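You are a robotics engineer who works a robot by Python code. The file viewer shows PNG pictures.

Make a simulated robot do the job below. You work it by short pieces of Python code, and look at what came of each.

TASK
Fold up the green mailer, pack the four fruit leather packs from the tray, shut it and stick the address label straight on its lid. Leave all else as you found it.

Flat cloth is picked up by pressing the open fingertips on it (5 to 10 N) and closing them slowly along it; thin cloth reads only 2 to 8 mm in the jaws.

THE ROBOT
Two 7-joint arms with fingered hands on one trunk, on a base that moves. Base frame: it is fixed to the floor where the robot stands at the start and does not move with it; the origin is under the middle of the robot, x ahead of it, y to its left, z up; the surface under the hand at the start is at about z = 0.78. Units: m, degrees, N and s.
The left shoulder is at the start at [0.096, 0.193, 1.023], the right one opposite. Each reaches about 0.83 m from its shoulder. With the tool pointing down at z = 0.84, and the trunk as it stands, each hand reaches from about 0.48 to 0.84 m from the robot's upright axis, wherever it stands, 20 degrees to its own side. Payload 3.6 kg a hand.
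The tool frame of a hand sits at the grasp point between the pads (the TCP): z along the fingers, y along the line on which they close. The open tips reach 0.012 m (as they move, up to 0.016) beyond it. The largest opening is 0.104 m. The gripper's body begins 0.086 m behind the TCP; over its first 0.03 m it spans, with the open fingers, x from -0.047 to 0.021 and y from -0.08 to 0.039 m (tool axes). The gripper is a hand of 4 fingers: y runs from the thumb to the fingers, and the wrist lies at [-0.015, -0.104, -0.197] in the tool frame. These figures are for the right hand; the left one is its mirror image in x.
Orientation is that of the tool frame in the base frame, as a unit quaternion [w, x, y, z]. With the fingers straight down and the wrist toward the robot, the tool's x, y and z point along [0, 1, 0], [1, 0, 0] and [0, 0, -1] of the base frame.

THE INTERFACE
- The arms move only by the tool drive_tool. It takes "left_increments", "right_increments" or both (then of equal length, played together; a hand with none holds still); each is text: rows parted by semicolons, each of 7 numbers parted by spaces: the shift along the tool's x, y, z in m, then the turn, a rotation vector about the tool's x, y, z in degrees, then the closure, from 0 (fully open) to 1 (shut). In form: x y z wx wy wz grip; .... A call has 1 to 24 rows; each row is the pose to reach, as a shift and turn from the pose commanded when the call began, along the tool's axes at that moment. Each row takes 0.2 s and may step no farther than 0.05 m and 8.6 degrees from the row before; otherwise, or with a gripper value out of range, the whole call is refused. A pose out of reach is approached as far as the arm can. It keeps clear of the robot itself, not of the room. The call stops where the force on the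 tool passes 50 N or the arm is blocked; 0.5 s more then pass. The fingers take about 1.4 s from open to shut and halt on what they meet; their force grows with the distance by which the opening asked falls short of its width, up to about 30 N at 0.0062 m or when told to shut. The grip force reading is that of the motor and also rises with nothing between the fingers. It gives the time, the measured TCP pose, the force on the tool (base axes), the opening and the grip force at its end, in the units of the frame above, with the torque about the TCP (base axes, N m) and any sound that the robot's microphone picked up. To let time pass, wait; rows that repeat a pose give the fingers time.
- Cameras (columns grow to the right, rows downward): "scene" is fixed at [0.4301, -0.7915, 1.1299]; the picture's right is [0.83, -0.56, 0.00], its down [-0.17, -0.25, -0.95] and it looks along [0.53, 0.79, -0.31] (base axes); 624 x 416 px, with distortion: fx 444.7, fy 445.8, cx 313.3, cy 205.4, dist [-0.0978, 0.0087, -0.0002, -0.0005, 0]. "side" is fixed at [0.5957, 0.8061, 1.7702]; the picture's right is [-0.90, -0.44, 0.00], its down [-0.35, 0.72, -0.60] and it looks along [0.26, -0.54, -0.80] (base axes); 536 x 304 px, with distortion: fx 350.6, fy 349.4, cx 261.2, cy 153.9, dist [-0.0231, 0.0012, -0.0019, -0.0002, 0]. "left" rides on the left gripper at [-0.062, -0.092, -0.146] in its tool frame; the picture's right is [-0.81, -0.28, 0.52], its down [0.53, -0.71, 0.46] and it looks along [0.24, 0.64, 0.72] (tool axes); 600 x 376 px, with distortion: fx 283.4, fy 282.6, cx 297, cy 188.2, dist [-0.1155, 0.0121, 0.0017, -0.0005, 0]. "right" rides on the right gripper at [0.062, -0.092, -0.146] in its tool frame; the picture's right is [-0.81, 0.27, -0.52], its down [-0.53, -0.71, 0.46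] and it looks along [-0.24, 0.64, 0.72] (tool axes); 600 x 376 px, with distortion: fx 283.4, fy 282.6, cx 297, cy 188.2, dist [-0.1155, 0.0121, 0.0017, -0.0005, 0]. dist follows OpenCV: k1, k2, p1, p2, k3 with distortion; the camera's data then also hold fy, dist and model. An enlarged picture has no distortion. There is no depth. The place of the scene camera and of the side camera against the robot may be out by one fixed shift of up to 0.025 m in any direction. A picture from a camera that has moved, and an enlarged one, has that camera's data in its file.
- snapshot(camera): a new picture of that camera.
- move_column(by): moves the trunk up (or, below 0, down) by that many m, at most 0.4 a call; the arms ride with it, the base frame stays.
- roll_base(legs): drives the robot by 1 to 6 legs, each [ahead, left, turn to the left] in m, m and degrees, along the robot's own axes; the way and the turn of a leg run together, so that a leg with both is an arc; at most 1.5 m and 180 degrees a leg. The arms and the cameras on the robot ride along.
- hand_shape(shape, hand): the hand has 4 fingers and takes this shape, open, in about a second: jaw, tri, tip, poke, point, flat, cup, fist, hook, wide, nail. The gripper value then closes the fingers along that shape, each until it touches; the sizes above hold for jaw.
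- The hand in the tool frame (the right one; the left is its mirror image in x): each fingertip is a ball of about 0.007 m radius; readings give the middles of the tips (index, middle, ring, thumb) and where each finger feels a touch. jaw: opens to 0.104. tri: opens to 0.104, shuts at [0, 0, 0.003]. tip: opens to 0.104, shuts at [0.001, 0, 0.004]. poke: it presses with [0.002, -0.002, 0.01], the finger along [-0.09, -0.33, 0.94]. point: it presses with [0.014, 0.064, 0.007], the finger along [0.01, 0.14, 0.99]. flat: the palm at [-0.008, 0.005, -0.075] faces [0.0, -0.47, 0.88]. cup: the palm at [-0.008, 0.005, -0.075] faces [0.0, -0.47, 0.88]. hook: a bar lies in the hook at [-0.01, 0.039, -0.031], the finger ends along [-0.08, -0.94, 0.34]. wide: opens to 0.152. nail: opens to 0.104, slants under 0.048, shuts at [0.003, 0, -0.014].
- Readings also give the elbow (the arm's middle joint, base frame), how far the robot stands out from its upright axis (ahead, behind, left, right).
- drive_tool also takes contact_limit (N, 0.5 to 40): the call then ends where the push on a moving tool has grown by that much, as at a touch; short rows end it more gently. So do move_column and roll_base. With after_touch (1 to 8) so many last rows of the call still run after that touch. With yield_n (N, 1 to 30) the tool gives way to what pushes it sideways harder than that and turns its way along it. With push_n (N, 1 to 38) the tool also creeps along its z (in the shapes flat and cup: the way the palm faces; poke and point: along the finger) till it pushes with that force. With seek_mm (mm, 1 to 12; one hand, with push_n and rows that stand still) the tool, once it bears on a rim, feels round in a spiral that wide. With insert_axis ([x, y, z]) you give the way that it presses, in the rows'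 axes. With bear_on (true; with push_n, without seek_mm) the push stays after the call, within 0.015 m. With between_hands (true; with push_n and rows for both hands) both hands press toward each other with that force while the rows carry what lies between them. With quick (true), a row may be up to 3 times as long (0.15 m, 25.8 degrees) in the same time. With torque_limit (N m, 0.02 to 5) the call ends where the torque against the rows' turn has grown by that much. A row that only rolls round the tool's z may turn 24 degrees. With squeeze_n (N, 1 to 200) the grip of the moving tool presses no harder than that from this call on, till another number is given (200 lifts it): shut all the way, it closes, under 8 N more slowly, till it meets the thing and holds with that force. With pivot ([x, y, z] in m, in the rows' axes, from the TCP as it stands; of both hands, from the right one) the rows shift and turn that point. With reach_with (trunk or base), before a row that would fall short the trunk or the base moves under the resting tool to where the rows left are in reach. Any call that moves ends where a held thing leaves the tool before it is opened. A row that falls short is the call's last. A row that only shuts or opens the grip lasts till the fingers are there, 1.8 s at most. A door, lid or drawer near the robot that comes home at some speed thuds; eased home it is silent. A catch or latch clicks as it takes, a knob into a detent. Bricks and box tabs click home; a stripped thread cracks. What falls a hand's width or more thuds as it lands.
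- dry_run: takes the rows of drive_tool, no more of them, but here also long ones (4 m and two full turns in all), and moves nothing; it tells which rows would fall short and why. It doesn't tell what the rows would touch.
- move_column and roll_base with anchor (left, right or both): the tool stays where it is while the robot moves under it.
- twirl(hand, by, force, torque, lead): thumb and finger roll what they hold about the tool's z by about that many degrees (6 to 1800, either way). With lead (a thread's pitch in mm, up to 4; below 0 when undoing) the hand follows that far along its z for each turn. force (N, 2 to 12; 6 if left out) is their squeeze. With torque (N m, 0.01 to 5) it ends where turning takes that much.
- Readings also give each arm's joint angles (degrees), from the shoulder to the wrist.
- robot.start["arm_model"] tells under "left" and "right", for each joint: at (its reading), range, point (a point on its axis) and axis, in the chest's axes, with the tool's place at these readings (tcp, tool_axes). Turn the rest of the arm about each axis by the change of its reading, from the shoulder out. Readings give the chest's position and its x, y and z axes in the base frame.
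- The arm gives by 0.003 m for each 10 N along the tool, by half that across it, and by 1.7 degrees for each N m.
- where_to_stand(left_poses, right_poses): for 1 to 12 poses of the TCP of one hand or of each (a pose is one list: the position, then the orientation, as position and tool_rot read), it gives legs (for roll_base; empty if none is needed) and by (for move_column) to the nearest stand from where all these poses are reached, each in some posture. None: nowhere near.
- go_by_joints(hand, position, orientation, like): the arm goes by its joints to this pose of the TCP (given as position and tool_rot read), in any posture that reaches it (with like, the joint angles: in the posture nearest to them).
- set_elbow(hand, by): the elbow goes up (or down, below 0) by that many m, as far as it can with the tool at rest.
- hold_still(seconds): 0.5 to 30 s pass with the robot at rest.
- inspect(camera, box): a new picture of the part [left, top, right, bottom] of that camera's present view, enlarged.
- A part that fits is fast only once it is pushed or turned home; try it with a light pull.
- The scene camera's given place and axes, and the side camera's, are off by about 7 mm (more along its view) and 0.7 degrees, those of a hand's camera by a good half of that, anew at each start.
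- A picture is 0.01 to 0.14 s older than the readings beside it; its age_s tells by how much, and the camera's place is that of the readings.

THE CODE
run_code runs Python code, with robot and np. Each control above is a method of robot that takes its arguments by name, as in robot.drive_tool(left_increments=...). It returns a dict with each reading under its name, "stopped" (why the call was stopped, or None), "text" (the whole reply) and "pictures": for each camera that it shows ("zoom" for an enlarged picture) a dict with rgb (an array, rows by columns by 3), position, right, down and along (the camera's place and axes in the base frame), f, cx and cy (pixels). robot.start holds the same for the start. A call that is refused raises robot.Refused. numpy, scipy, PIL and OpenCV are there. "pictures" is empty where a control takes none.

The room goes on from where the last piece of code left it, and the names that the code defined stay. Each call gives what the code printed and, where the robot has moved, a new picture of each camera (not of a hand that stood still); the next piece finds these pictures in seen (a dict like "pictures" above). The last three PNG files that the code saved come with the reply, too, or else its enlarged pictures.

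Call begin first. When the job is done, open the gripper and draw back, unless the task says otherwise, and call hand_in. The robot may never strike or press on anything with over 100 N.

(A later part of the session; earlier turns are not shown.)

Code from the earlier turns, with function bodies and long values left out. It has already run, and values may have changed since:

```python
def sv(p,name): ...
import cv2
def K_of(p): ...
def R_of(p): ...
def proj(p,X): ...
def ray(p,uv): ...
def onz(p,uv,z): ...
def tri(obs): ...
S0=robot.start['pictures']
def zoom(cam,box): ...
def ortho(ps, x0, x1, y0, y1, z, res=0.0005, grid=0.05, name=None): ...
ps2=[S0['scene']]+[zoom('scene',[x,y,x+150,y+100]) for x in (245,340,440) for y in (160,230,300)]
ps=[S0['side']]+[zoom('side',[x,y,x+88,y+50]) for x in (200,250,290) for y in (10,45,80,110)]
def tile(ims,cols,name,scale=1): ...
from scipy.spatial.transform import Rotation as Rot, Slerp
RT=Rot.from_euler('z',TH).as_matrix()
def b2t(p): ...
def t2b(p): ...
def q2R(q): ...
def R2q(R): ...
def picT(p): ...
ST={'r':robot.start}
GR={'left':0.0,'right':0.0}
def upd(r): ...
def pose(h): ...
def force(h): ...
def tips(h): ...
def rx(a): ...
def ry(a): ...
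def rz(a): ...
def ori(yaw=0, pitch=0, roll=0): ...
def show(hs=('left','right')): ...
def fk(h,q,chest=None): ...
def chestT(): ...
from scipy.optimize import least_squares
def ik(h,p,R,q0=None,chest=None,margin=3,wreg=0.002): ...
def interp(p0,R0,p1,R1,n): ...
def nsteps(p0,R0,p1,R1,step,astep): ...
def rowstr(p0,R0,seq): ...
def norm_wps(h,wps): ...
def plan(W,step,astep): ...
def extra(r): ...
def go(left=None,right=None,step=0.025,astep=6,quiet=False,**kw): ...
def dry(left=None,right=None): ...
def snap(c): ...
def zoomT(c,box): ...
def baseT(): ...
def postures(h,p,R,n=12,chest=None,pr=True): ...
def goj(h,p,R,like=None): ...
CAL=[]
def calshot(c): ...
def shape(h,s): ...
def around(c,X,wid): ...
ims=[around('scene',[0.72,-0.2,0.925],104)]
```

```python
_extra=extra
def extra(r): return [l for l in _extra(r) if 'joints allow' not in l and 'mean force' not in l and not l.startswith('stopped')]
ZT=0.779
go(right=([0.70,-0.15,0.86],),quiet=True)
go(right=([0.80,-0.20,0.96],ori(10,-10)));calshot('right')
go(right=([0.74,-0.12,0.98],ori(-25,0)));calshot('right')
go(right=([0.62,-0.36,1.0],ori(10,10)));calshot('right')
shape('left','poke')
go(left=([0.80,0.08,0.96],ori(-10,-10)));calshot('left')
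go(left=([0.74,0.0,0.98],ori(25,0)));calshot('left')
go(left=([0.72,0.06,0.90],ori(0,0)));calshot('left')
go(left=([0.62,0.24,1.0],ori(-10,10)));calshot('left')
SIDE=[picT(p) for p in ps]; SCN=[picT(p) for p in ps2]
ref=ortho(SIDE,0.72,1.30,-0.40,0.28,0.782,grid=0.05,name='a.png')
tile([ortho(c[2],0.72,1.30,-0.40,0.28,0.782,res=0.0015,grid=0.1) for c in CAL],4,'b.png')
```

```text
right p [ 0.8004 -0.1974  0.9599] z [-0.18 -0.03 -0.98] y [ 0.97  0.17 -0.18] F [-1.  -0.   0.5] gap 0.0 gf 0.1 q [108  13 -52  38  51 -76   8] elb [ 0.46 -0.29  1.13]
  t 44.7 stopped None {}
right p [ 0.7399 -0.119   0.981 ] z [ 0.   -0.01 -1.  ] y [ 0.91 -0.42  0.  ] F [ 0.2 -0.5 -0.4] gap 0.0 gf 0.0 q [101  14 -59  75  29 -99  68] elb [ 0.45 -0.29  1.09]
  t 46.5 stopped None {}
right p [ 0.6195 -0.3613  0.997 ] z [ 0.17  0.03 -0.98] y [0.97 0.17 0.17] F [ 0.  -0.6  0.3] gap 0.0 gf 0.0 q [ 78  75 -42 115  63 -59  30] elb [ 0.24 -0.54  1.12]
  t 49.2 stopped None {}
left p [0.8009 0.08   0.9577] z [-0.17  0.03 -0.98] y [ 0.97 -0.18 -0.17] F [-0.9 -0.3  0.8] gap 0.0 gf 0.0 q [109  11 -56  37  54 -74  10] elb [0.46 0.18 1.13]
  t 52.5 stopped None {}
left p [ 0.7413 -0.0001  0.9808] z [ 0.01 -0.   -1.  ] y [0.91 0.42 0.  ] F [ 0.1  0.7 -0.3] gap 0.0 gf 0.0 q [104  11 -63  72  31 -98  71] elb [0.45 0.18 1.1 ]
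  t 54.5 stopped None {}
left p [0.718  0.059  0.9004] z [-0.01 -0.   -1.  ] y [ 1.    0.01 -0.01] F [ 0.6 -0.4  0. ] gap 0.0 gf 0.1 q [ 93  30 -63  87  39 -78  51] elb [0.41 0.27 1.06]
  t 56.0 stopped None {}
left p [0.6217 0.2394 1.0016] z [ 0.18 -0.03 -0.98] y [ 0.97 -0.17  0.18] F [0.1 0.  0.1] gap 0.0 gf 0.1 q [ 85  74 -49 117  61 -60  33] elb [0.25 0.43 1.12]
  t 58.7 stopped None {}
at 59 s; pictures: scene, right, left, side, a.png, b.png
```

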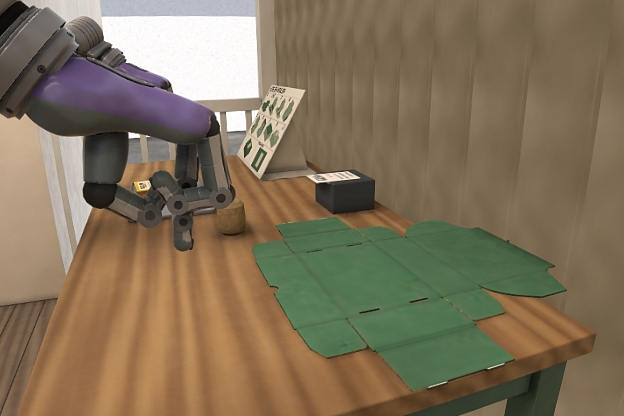

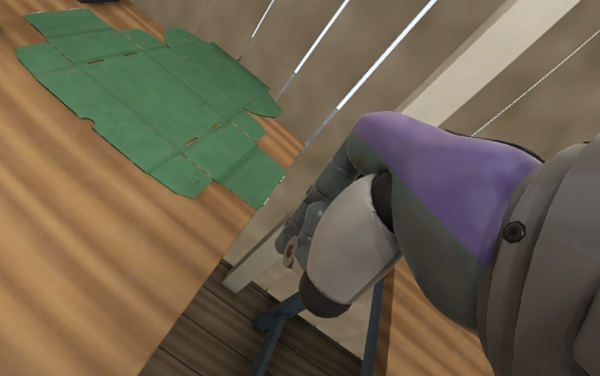

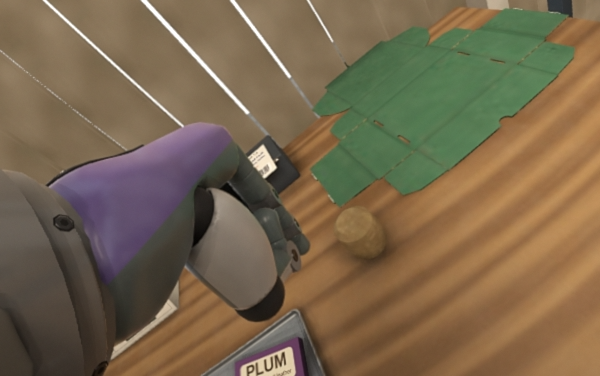

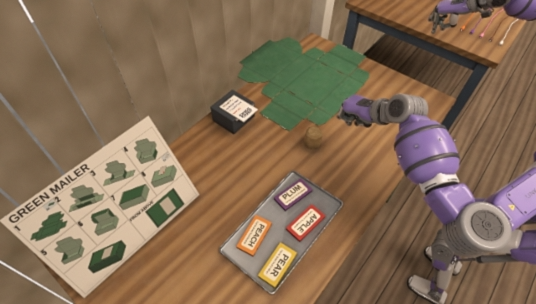

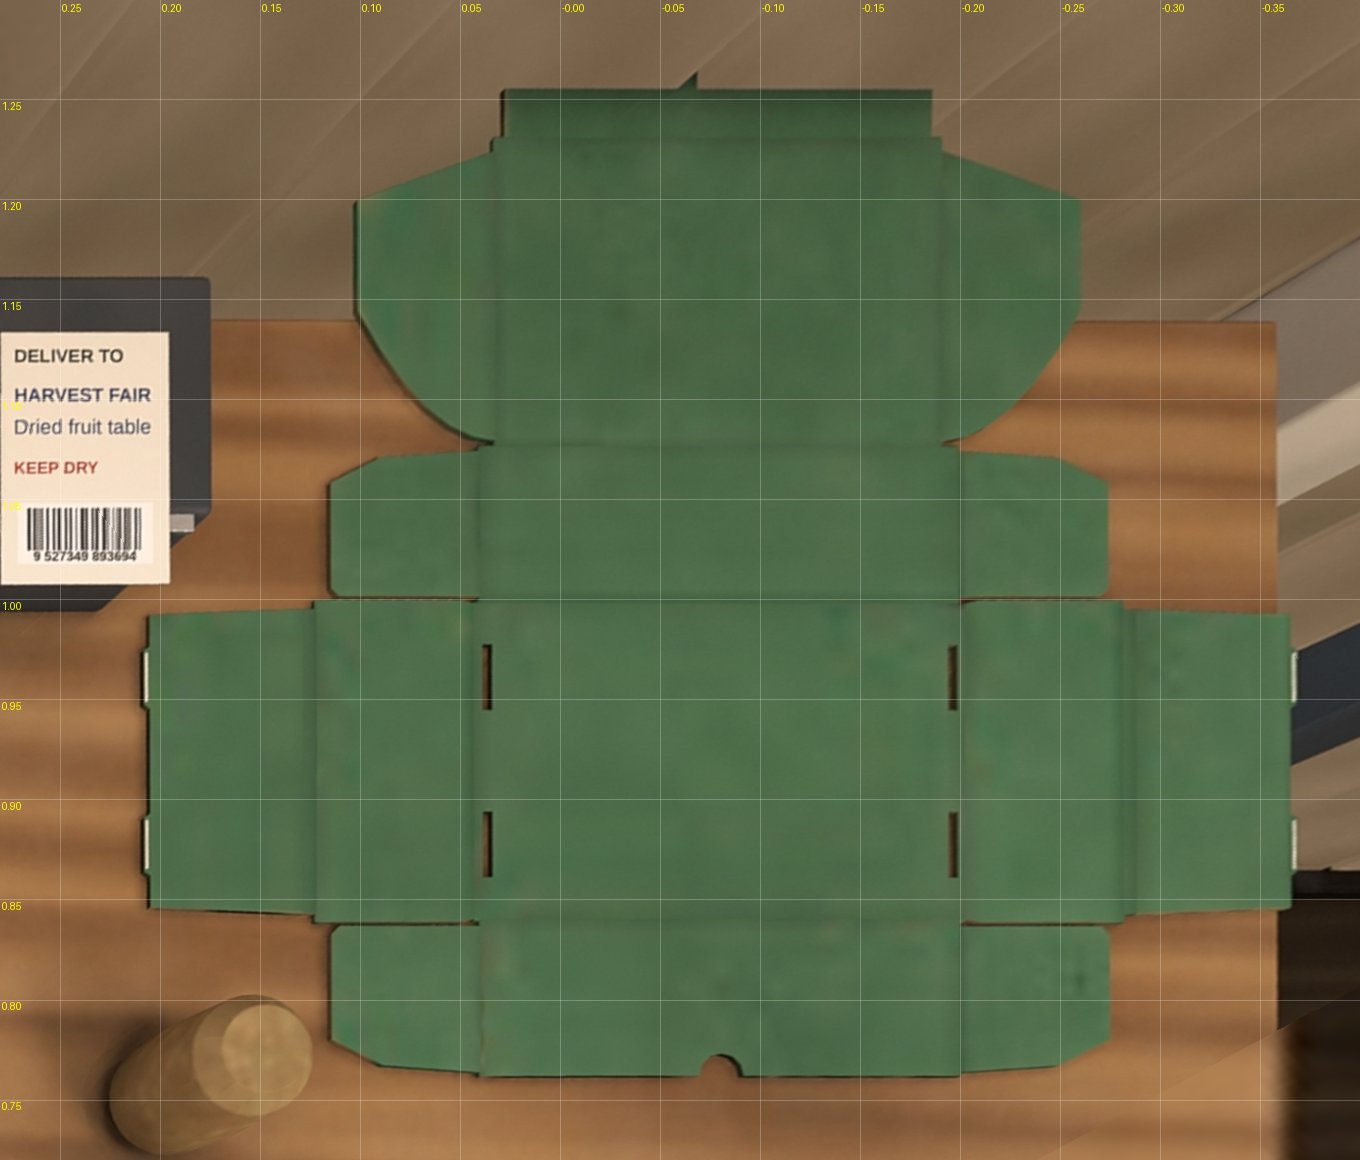

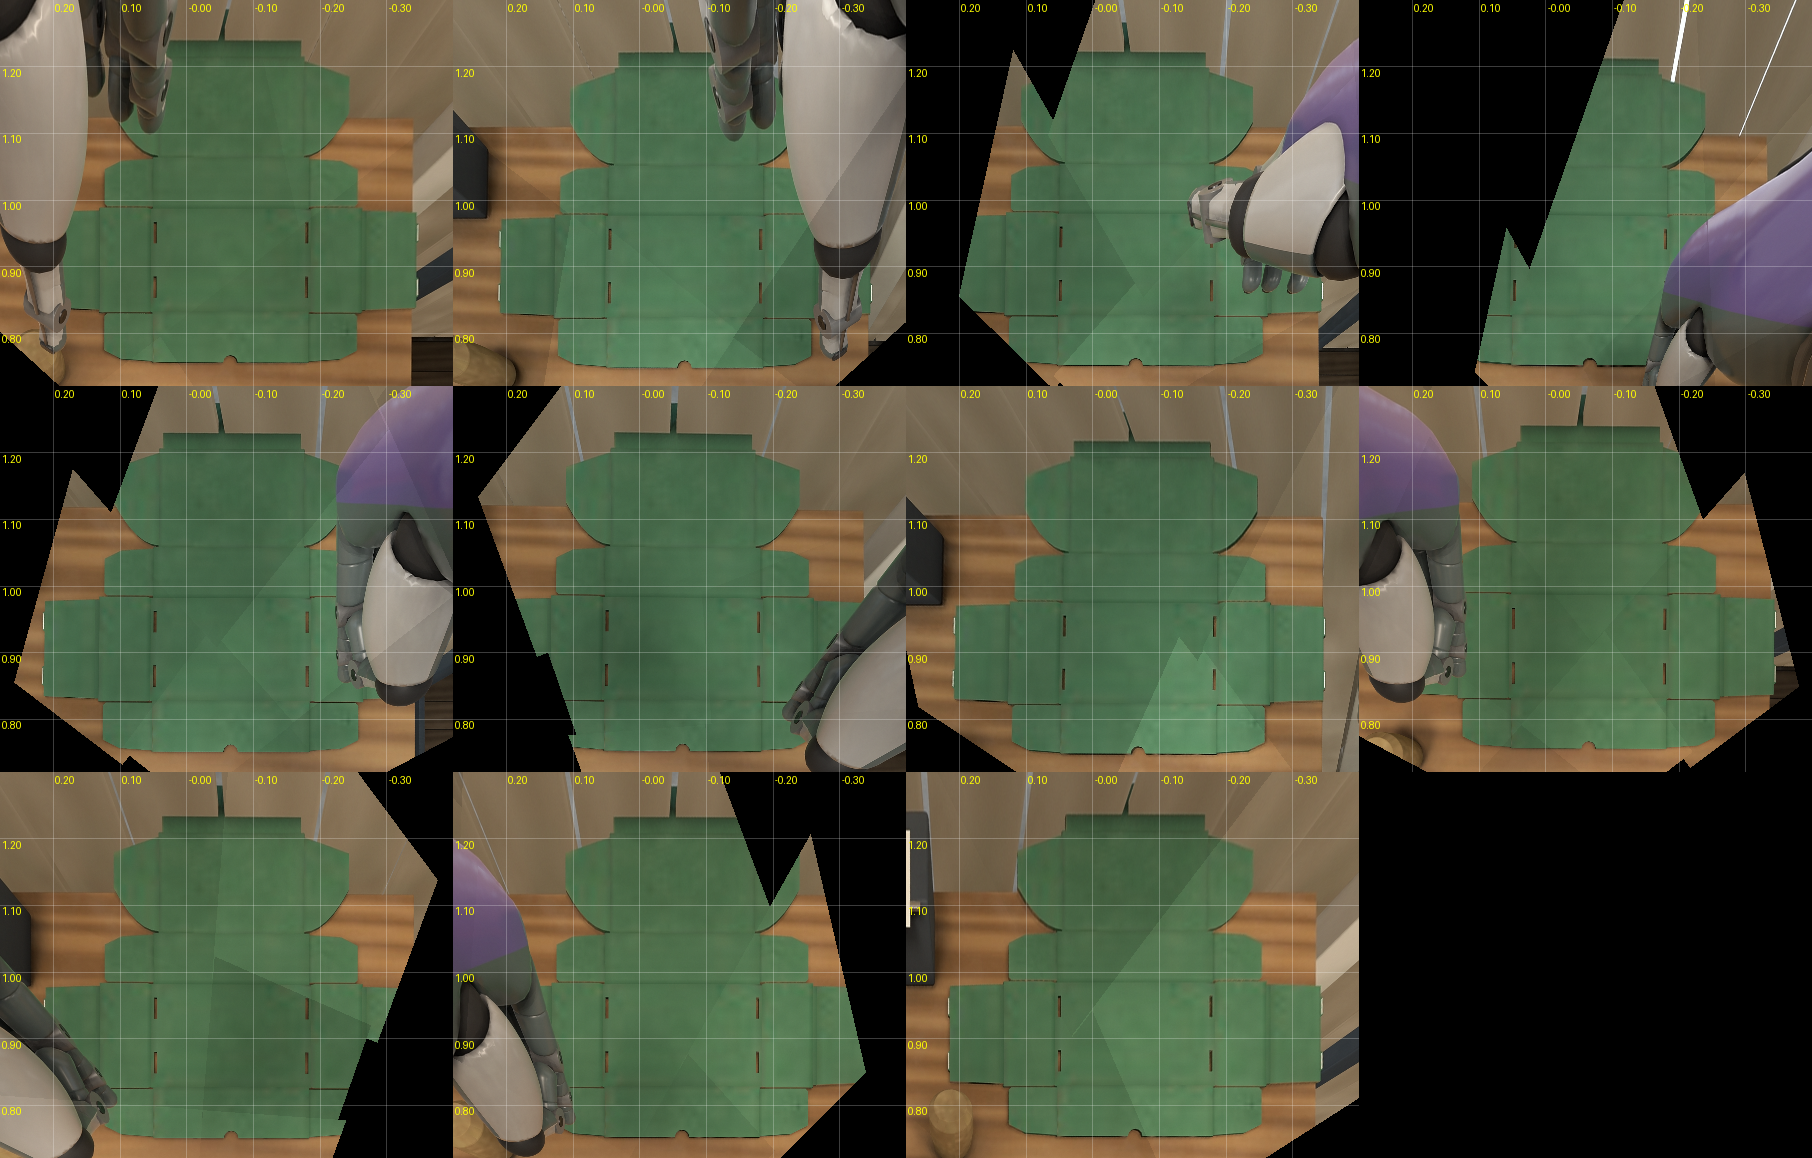

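```python
def gr(I):
    a=np.array(I).astype(np.float32); return np.clip((a[...,1]-a[...,0])/(a[...,1]+a[...,0]+1)*8,-0.3,1.0), a.sum(2)>0
X0,X1,Y0,Y1,RES=0.68,1.34,-0.44,0.30,0.0005
refg,_=gr(ortho(SIDE,X0,X1,Y0,Y1,0.782,grid=0))
FE=np.array([[0.961,0.0365],[0.877,0.0365],[0.961,-0.196],[0.877,-0.196],[0.768,-0.080],[0.775,0.105],[0.775,-0.265],[0.84,0.12],[0.84,-0.28],[1.0,0.12],[1.0,-0.28],[1.065,0.105],[1.065,-0.265],[1.08,0.05],[1.08,-0.21],[0.85,0.2],[0.99,0.2],[1.195,0.095],[1.195,-0.255]])
def match(psx):
    g,m=gr(ortho(psx,X0,X1,Y0,Y1,0.782,grid=0)); res=[]
    for i,(x,y) in enumerate(FE):
        v=int(round((X1-x)/RES));u=int(round((Y1-y)/RES));h=44;s=80
        t=refg[v-h:v+h+1,u-h:u+h+1]; W=g[v-h-s:v+h+s+1,u-h-s:u+h+s+1]
        c=cv2.matchTemplate(W,t,cv2.TM_CCOEFF_NORMED); _,mx,_,loc=cv2.minMaxLoc(c)
        vv=v+loc[1]-s;uu=u+loc[0]-s
        if mx>0.85 and m[vv-h:vv+h,uu-h:uu+h].all(): res.append((i,np.array([X1-vv*RES,Y1-uu*RES,0.782])))
    return res
OBS=[]
for c,ps_,pics in CAL+[('scene',None,SCN),('side',None,SIDE)]:
    m=match(pics); print(c,len(m),end='; ')
    p=pics[0]
    for i,X in m:
        Y=R_of(p)@(X-p['position']); OBS.append((c,p,i,Y/np.linalg.norm(Y)))
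cams=['left','right','scene','side']
def corr(p,d):
    R=R_of(p); q=dict(p); q['position']=p['position']+R.T@d[:3]
    R2=Rot.from_rotvec(d[3:]).as_matrix()@R
    q['right'],q['down'],q['along']=R2; return q
def f(x):
    D=x[:24].reshape(4,6); F=x[24:].reshape(-1,2); e=[]
    for c,p,i,v in OBS:
        q=corr(p,D[cams.index(c)]); Y=R_of(q)@(np.r_[F[i],0.782]-q['position']); n=np.linalg.norm(Y)
        e+=list((Y/n-v)*n/0.0008)
    e+=list((D[:2,:3]/0.004).ravel())+list((D[:2,3:]/0.007).ravel())+list((D[2:,:3]/0.025).ravel())+list((D[2:,3:]/0.012).ravel())+list((F-FE).ravel()/0.1)
    return np.array(e)
s=least_squares(f,np.r_[np.zeros(24),FE.ravel()],loss='soft_l1',x_scale=0.001)
DC=dict(zip(cams,s.x[:24].reshape(4,6))); F=s.x[24:].reshape(-1,2)
print(DC); print(np.c_[FE,F]); e=f(s.x)[:3*len(OBS)]; print('med',np.median(np.abs(e))*0.8,np.percentile(np.abs(e),90)*0.8)
```

```text
left 18; right 16; right 11; right 6; right 13; right 12; right 19; left 14; left 15; left 13; left 19; scene 16; side 19; {'left': array([ 0.0028, -0.0046, -0.006 ,  0.0011,  0.0009, -0.0014]), 'right': array([ 0.0037,  0.0049,  0.0004, -0.0113, -0.0078, -0.0017]), 'scene': array([ 0.0052,  0.0174, -0.006 , -0.0041,  0.0105, -0.0051]), 'side': array([ 0.0045,  0.0072,  0.0135, -0.0012, -0.    , -0.003 ])}
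[[ 0.961   0.0365  0.9506  0.0435]
 [ 0.877   0.0365  0.868   0.0438]
 [ 0.961  -0.196   0.9501 -0.1857]
 [ 0.877  -0.196   0.8674 -0.1852]
 [ 0.768  -0.08    0.7602 -0.0709]
 [ 0.775   0.105   0.7674  0.1113]
 [ 0.775  -0.265   0.7666 -0.2523]
 [ 0.84    0.12    0.8318  0.1268]
 [ 0.84   -0.28    0.8309 -0.268 ]
 [ 1.      0.12    0.9891  0.126 ]
 [ 1.     -0.28    0.9884 -0.2691]
 [ 1.065   0.105   1.0536  0.1111]
 [ 1.065  -0.265   1.0524 -0.2539]
 [ 1.08    0.05    1.0683  0.0571]
 [ 1.08   -0.21    1.0684 -0.2033]
 [ 0.85    0.2     0.8417  0.2041]
 [ 0.99    0.2     0.9795  0.204 ]
 [ 1.195   0.095   1.1829  0.0993]
 [ 1.195  -0.255   1.1808 -0.2447]]
med 0.2787174018769255 1.0106250069230238
at 59 s; pictures: none, as the robot has not moved
```

```python
def snap(c): return corr(picT(robot.snapshot(camera=c)['pictures'][c]),DC[c])
def zoomT(c,box): return corr(picT(zoom(c,box)),DC[c])
SIDEc=[corr(p,DC['side']) for p in SIDE]; SCNc=[corr(p,DC['scene']) for p in SCN]
ortho(SIDEc,0.72,1.30,-0.40,0.28,0.782,grid=0.02,name='a.png')
ortho(SIDEc,0.35,1.30,-0.45,0.85,0.779,res=0.001,grid=0.05,name='b.png')
ortho(SCNc,0.72,1.30,-0.40,0.28,0.782,grid=0.02,name='c.png')
```

```text
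at 59 s; pictures: a.png, b.png, c.png
```

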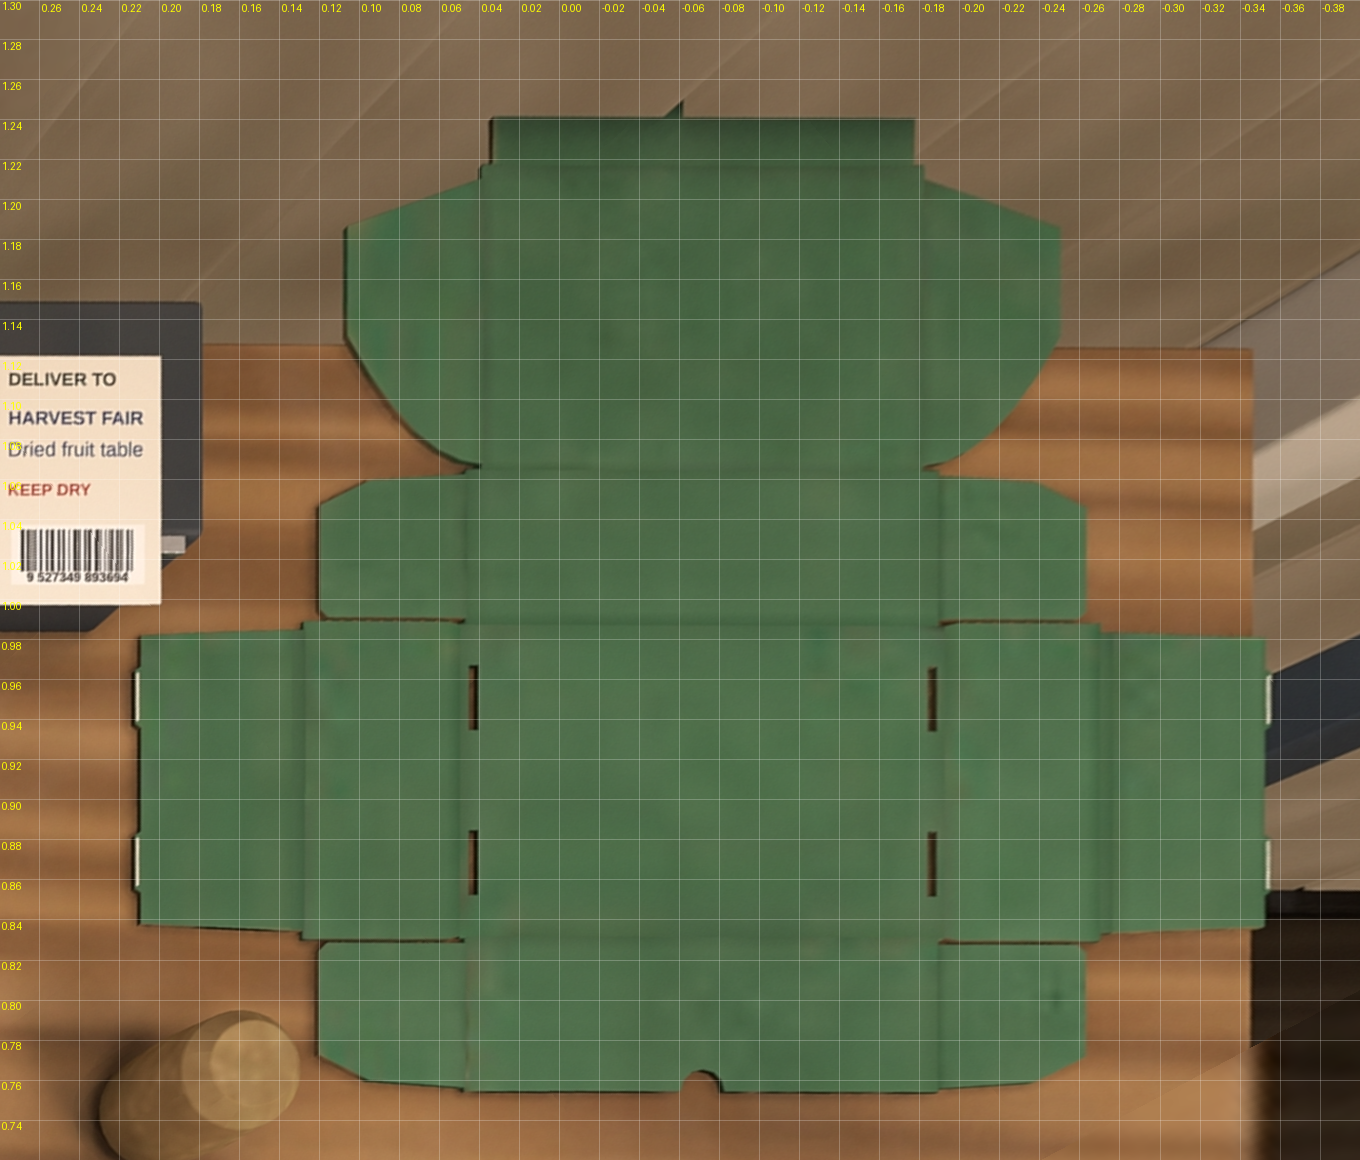

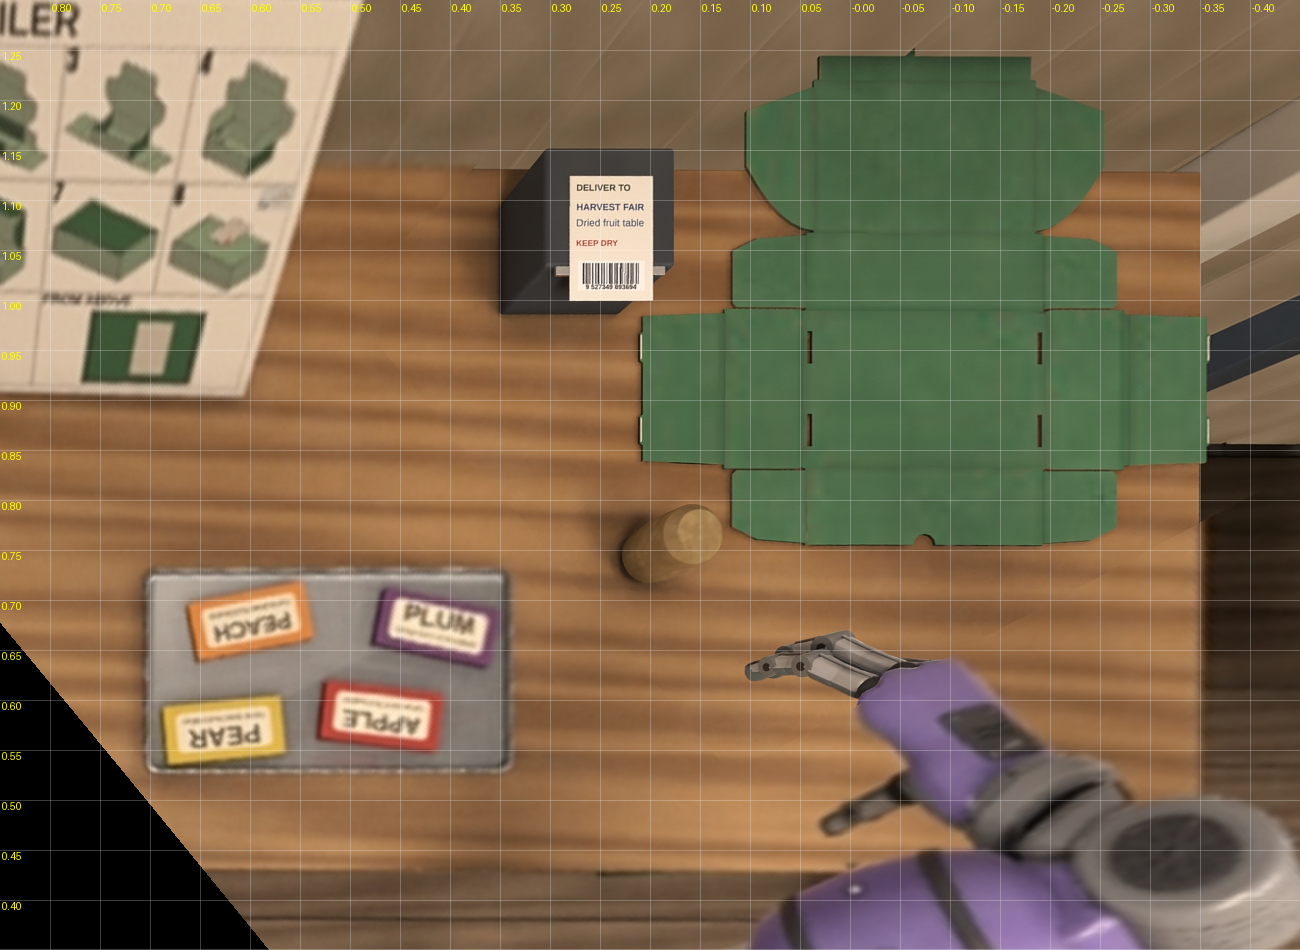

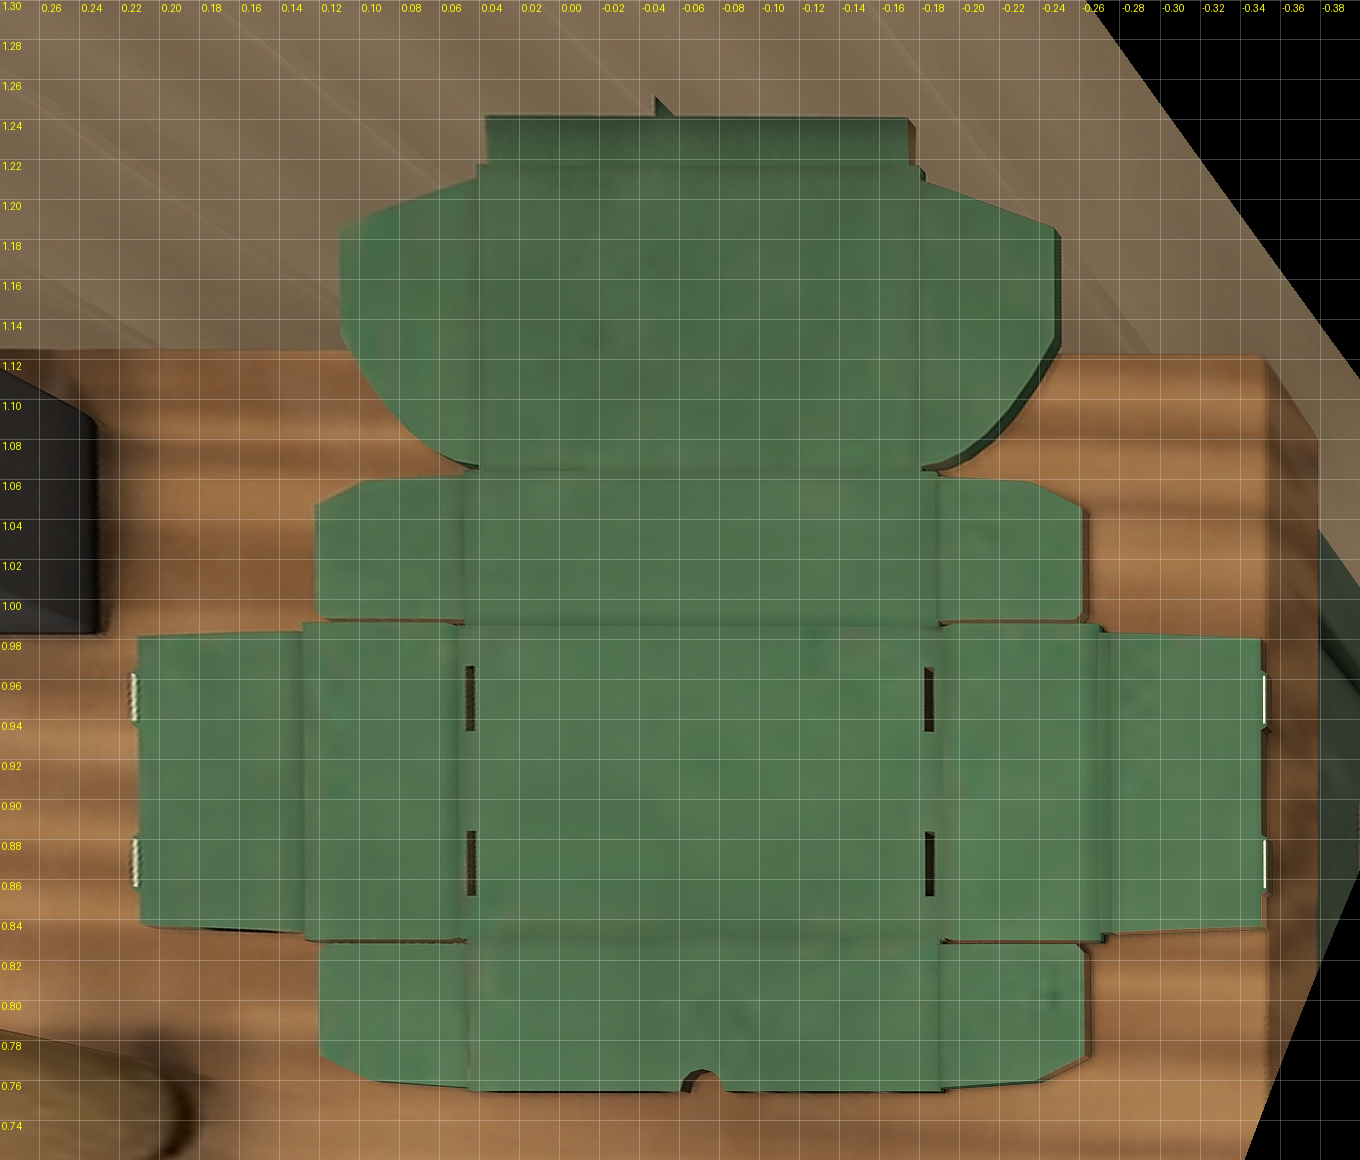

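```python
def base_to(u,v,hd=0,**kw):
    b=baseT(); d=rz(-b[2])@np.array([u-b[0],v-b[1],0])
    r=upd(robot.roll_base(legs=[[float(d[0]),float(d[1]),float(hd-b[2])]],**kw)); print('base',baseT(),r['stopped'],extra(r)); return r
base_to(0.16,-0.12)
shape('left','jaw')
go(right=([0.66,-0.36,0.98],ori(15,10)),left=([0.80,0.02,0.92],ori(-25,0)))
go(left=([0.90,-0.06,0.815],ori(-25,0)))
go(left=([0.90,-0.06,0.78],),step=0.003,contact_limit=3)
print(tips('left'))
```

```text
base [ 0.1583 -0.119   0.1   ] None []
left p [0.7979 0.0206 0.9205] z [-0.  0. -1.] y [ 0.9  -0.43 -0.  ] F [ 0.5 -0.1 -0.4] gap 0.0981 gf 0.0 q [ 94  37 -60  85  59 -66  16] elb [0.48 0.24 1.07]
right p [ 0.6597 -0.3592  0.9815] z [ 0.17  0.04 -0.98] y [0.95 0.26 0.18] F [ 0.3 -0.1  0. ] gap 0.0 gf 0.1 q [ 75  74 -43 128  56 -62  39] elb [ 0.32 -0.6   1.11]
  t 63.4 stopped None {}
   >> ['left hand out of reach, approached as far as the arm can: row 7 (row 7: the arm is stretched; short by 0.005 m and 0.0 degrees)']
left p [ 0.8986 -0.0567  0.8182] z [ 0.   -0.01 -1.  ] y [ 0.91 -0.42  0.  ] F [-1.1 -0.2  0.5] gap 0.0981 gf 0.0 q [100  -2 -54  12  63 -43 -18] elb [0.53 0.04 1.08]
  t 65.5 stopped None {}
   >> ['left hand out of reach, approached as far as the arm can: row 2 (row 2: the arm is stretched; short by 0.003 m and 0.0 degrees)']
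   SHORT
left p [ 0.8969 -0.0591  0.8151] z [ 0. -0. -1.] y [ 0.91 -0.42  0.01] F [-0.2  0.6  0. ] gap 0.0981 gf 0.0 q [ 99   0 -62  18  66 -44 -13] elb [0.53 0.05 1.08]
  t 66.3 stopped short {}
[[ 0.9467 -0.088   0.8116]
 [ 0.9552 -0.0735  0.8115]
 [ 0.9626 -0.0588  0.8148]
 [ 0.8426 -0.0342  0.813 ]]
at 66 s; pictures: scene, right, left, side
```

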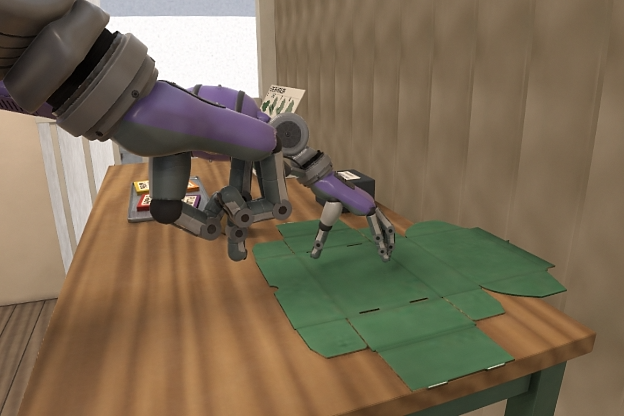

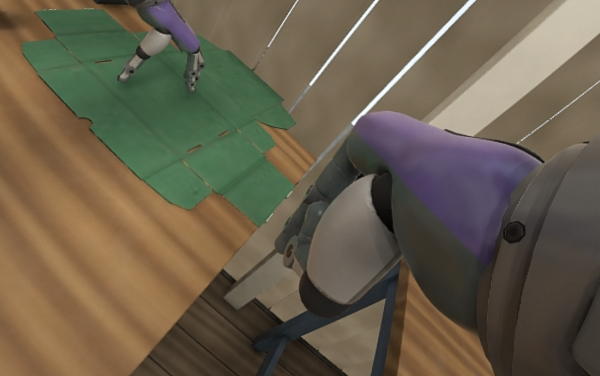

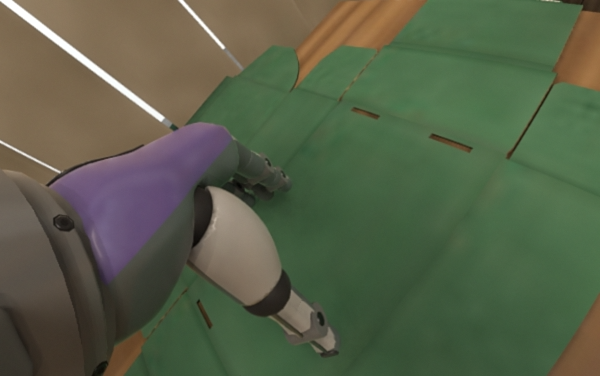

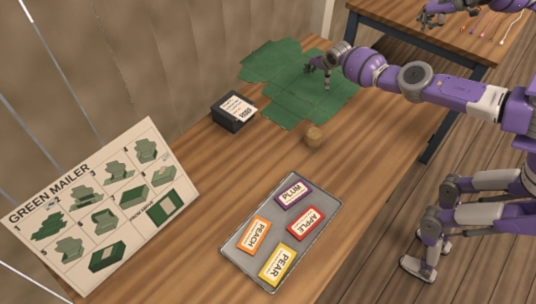

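```python
go(left=([0.855,-0.04,0.812],ori(-20,0)))
go(left=([0.855,-0.04,0.78],),step=0.003,contact_limit=3)
print(tips('left'))
p,R=pose('left')
go(left=[(p,R)]*4,push_n=6)
p,R=pose('left')
go(left=[(p+[-0.03,-0.04,0],R)],step=0.008,push_n=6)
print(tips('left'))
```

```text
left p [ 0.8549 -0.0391  0.8117] z [-0. -0. -1.] y [ 0.94 -0.35  0.  ] F [-0.  -0.3  0.5] gap 0.0981 gf 0.1 q [ 92  18 -67  56  52 -51  17] elb [0.51 0.15 1.04]
  t 67.3 stopped None {}
   >> ['left_touch: [-, [0.0089, 0.062, 0.0117], -, -]']
   STOPPED stopped in row 8 (left hand): the force on the tool changed by as much as was asked; the commanded pose now lies on the row's line, as far along as the tool got
left p [ 0.8537 -0.0392  0.7959] z [-0. -0. -1.] y [ 0.94 -0.35  0.  ] F [0.5 0.2 0.9] gap 0.0981 gf 0.1 q [ 91  17 -69  52  53 -48  16] elb [0.51 0.14 1.04]
  t 69.4 stopped stopped in row 8 (left hand): the force on the tool changed by as much as was asked; the commanded pose now lies on the row's line, as far along as the tool got {'left_touch': [None, [0.0089, 0.062, 0.0117], None, None]}
[[ 0.9055 -0.0644  0.7922]
 [ 0.9129 -0.0494  0.792 ]
 [ 0.9192 -0.0341  0.7954]
 [ 0.7977 -0.0185  0.7941]]
   >> ['left_touch: [-, [0.0098, 0.0616, 0.0121], -, -]']
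left p [ 0.8552 -0.0397  0.7932] z [ 0.01 -0.   -1.  ] y [ 0.94 -0.35  0.01] F [-1.9  1.1  6.2] gap 0.1029 gf 0.0 q [ 91  17 -69  53  53 -47  16] elb [0.51 0.14 1.04]
  t 70.3 stopped None {'left_touch': [None, [0.0098, 0.0616, 0.0121], None, None]}
   >> ['left_touch: [-, [0.0096, 0.0619, 0.0117], -, -]']
left p [ 0.8261 -0.0782  0.7936] z [ 0.01 -0.01 -1.  ] y [ 0.94 -0.34  0.01] F [2.1 1.1 6.3] gap 0.1022 gf 0.1 q [ 89  18 -70  63  44 -51  28] elb [0.5  0.14 1.03]
  t 72.2 stopped None {'left_touch': [None, [0.0096, 0.0619, 0.0117], None, None]}
[[ 0.878  -0.1031  0.7905]
 [ 0.8854 -0.0882  0.7915]
 [ 0.8916 -0.0727  0.7938]
 [ 0.7693 -0.0571  0.7923]]
at 72 s; pictures: scene, left, side
```

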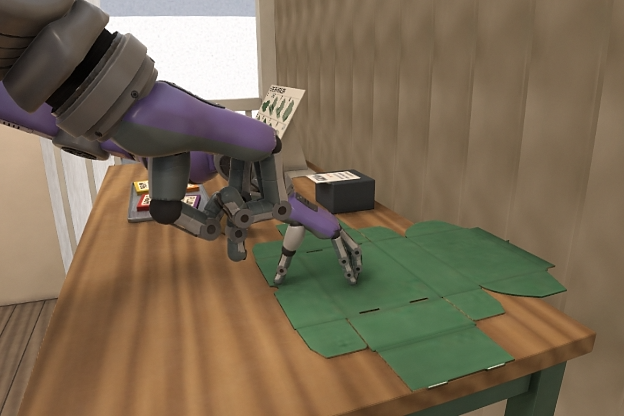

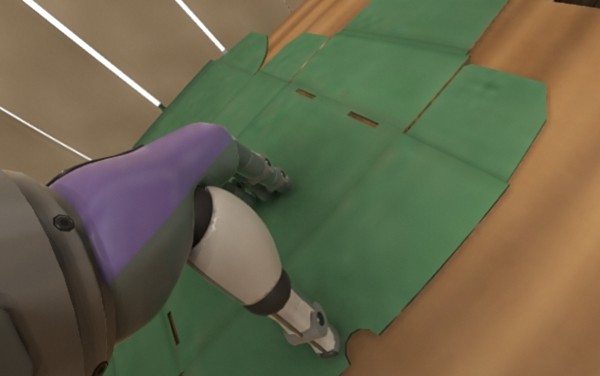

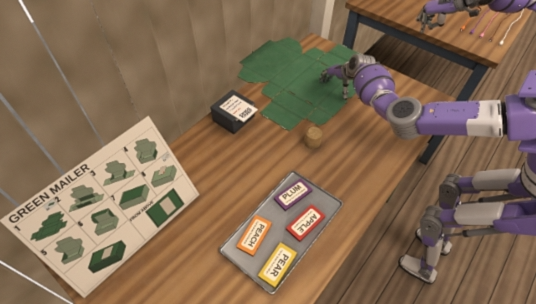

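```python
p,R=pose('left')
go(left=(p+[0,0,0.03],R),quiet=True)
shape('left','wide'); print(ST['r']['left_fingertips'])
go(left=([0.865,-0.04,0.80],ori(-35,0)))
go(left=([0.865,-0.04,0.76],),step=0.003,contact_limit=3)
print(tips('left'))
p,R=pose('left')
go(left=[(p,R)]*4,push_n=6)
tile([around('scene',pose('left')[0]+[0,0,0.03],170)],1,'a.png')
p,R=pose('left')
go(left=[(p+[-0.015,-0.03,0],R)],step=0.006,push_n=6)
print(tips('left'))
```

```text
[[-0.0054, 0.0823, -0.0149], [0.0105, 0.0814, -0.0123], [0.0265, 0.081, -0.0147], [0.0022, -0.0836, -0.0138]]
left p [ 0.8652 -0.0391  0.8001] z [ 0.  0. -1.] y [ 0.82 -0.57  0.  ] F [0.  0.3 0. ] gap 0.1519 gf 0.0 q [ 93  13 -64  40  69 -47 -16] elb [0.52 0.12 1.05]
  t 75.2 stopped None {}
   >> ['left_touch: [-, [0.0075, 0.0878, -0.0061], -, -]']
   STOPPED stopped in row 11 (left hand): the force on the tool changed by as much as was asked; the commanded pose now lies on the row's line, as far along as the tool got
left p [ 0.8658 -0.0406  0.7772] z [ 0.01  0.   -1.  ] y [ 0.82 -0.57  0.  ] F [-0.1  0.7  2.3] gap 0.1519 gf 0.0 q [ 92  10 -63  34  70 -44 -21] elb [0.51 0.1  1.04]
  t 77.8 stopped stopped in row 11 (left hand): the force on the tool changed by as much as was asked; the commanded pose now lies on the row's line, as far along as the tool got {'left_touch': [None, [0.0075, 0.0878, -0.0061], None, None]}
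[[ 0.9306 -0.0916  0.7924]
 [ 0.9408 -0.0795  0.7908]
 [ 0.9501 -0.0662  0.7944]
 [ 0.7964  0.0068  0.7923]]
   >> ['left_touch: [-, [0.0092, 0.0876, -0.0069], -, [-0.0012, -0.0847, -0.0094]]']
left p [ 0.8666 -0.0389  0.7751] z [ 0.01 -0.   -1.  ] y [ 0.82 -0.57  0.01] F [-0.3  0.7  6.1] gap 0.1519 gf 0.0 q [ 92  10 -63  33  71 -44 -22] elb [0.52 0.1  1.04]
  t 79.1 stopped None {'left_touch': [None, [0.0092, 0.0876, -0.0069], None, [-0.0012, -0.0847, -0.0094]]}
   >> ['left_touch: [-, [0.0079, 0.0871, -0.0061], -, [-0.0003, -0.0837, -0.0074]]']
left p [ 0.852  -0.0674  0.7764] z [ 0.01 -0.   -1.  ] y [ 0.82 -0.57  0.01] F [2.1 2.2 7.2] gap 0.1511 gf 0.1 q [ 90  11 -65  42  64 -44 -11] elb [0.51 0.11 1.03]
  t 80.8 stopped None {'left_touch': [None, [0.0079, 0.0871, -0.0061], None, [-0.0003, -0.0837, -0.0074]]}
[[ 0.9164 -0.1187  0.7921]
 [ 0.9265 -0.1049  0.7894]
 [ 0.936  -0.0934  0.7941]
 [ 0.7825 -0.0187  0.7901]]
at 81 s; pictures: scene, left, side, a.png
```

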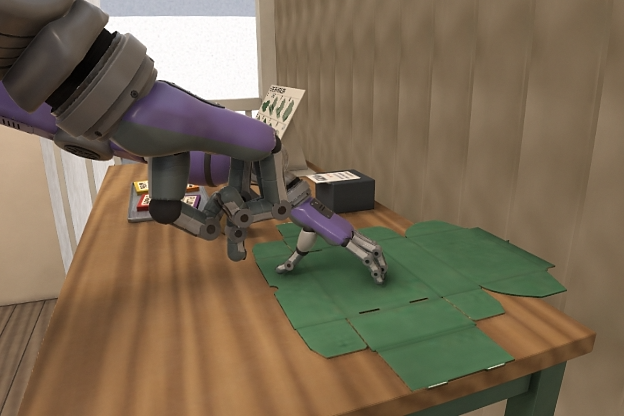

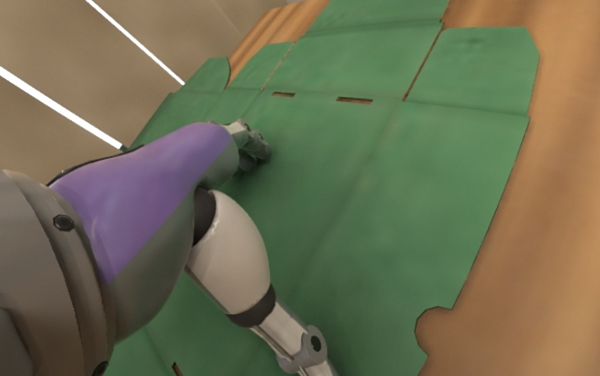

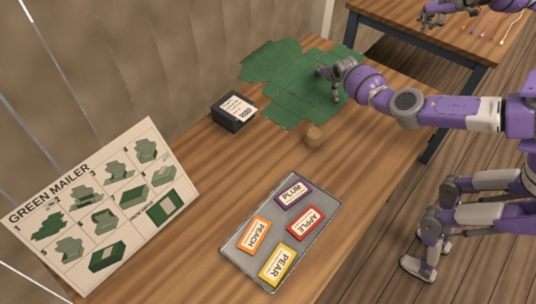

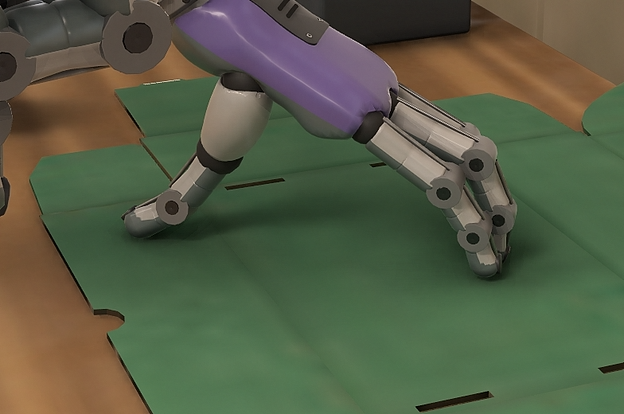

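```python
p,R=pose('left')
go(left=(p+[0,0,0.03],R),quiet=True)
go(left=([0.90,-0.06,0.815],ori(-35,12)))
go(left=([0.90,-0.06,0.77],),step=0.003,contact_limit=3)
print(tips('left'))
p,R=pose('left')
go(left=[(p,R)]*4,push_n=6)
for k in range(3):
    p,R=pose('left')
    go(left=[(p+[-0.008,-0.006,0],R)],step=0.004,push_n=6)
print(tips('left'))
ortho([snap('scene')],0.70,1.30,-0.42,0.28,0.782,res=0.001,grid=0.02,name='a.png')
```

```text
left p [ 0.9002 -0.06    0.814 ] z [ 0.17 -0.12 -0.98] y [ 0.8  -0.56  0.21] F [ 0.4  0.3 -0.5] gap 0.1513 gf 0.0 q [ 92  10 -57  34  73 -36 -27] elb [0.51 0.1  1.04]
  t 82.8 stopped None {}
   >> ['left_touch: [-, -, -, [-0.0002, -0.0849, -0.0085]]']
   STOPPED stopped in row 11 (left hand): the force on the tool changed by as much as was asked; the commanded pose now lies on the row's line, as far along as the tool got
left p [ 0.8994 -0.0601  0.7924] z [ 0.17 -0.12 -0.98] y [ 0.81 -0.56  0.2 ] F [-0.7 -0.1  2.8] gap 0.1514 gf 0.0 q [ 88   2 -28  25  55 -40 -40] elb [0.51 0.07 1.03]
  t 86.2 stopped stopped in row 11 (left hand): the force on the tool changed by as much as was asked; the commanded pose now lies on the row's line, as far along as the tool got {'left_touch': [None, None, None, [-0.0002, -0.0849, -0.0085]]}
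[[ 0.9602 -0.1086  0.8238]
 [ 0.9698 -0.0967  0.822 ]
 [ 0.9794 -0.083   0.8258]
 [ 0.8303 -0.0115  0.7894]]
   >> ['left_touch: [-, -, -, [0.0002, -0.0845, -0.0105]]']
left p [ 0.9002 -0.0599  0.7916] z [ 0.17 -0.11 -0.98] y [ 0.81 -0.56  0.2 ] F [-0.6  0.3  4.3] gap 0.1513 gf 0.0 q [ 88   1 -28  23  55 -39 -41] elb [0.51 0.07 1.03]
  t 87.2 stopped None {'left_touch': [None, None, None, [0.0002, -0.0845, -0.0105]]}
   >> ['left_touch: [-, -, -, [0.0023, -0.0849, -0.0095]]']
left p [ 0.8927 -0.0665  0.7901] z [ 0.17 -0.11 -0.98] y [ 0.8  -0.56  0.2 ] F [1.  1.5 5.5] gap 0.1513 gf 0.1 q [ 85   3 -30  32  52 -41 -35] elb [0.5  0.08 1.01]
  t 88.3 stopped None {'left_touch': [None, None, None, [0.0023, -0.0849, -0.0095]]}
   >> ['left_touch: [-, -, -, [-0.0002, -0.0848, -0.0106]]']
left p [ 0.8858 -0.0724  0.7902] z [ 0.17 -0.11 -0.98] y [ 0.8  -0.56  0.2 ] F [1.5 1.4 6.8] gap 0.1513 gf 0.1 q [ 82   4 -30  37  49 -42 -31] elb [0.5  0.08 1.  ]
  t 89.4 stopped None {'left_touch': [None, None, None, [-0.0002, -0.0848, -0.0106]]}
   >> ['left_touch: [-, -, -, [0.0001, -0.0845, -0.0097]]']
left p [ 0.8788 -0.0784  0.7905] z [ 0.16 -0.11 -0.98] y [ 0.8  -0.56  0.2 ] F [2.5 1.6 7.2] gap 0.1513 gf 0.0 q [ 80   5 -31  42  47 -44 -27] elb [0.49 0.08 0.99]
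  t 90.6 stopped None {'left_touch': [None, None, None, [0.0001, -0.0845, -0.0097]]}
[[ 0.9393 -0.1274  0.8214]
 [ 0.9491 -0.1156  0.8197]
 [ 0.9587 -0.1019  0.8236]
 [ 0.8094 -0.0297  0.7905]]
at 91 s; pictures: scene, left, side, a.png
```

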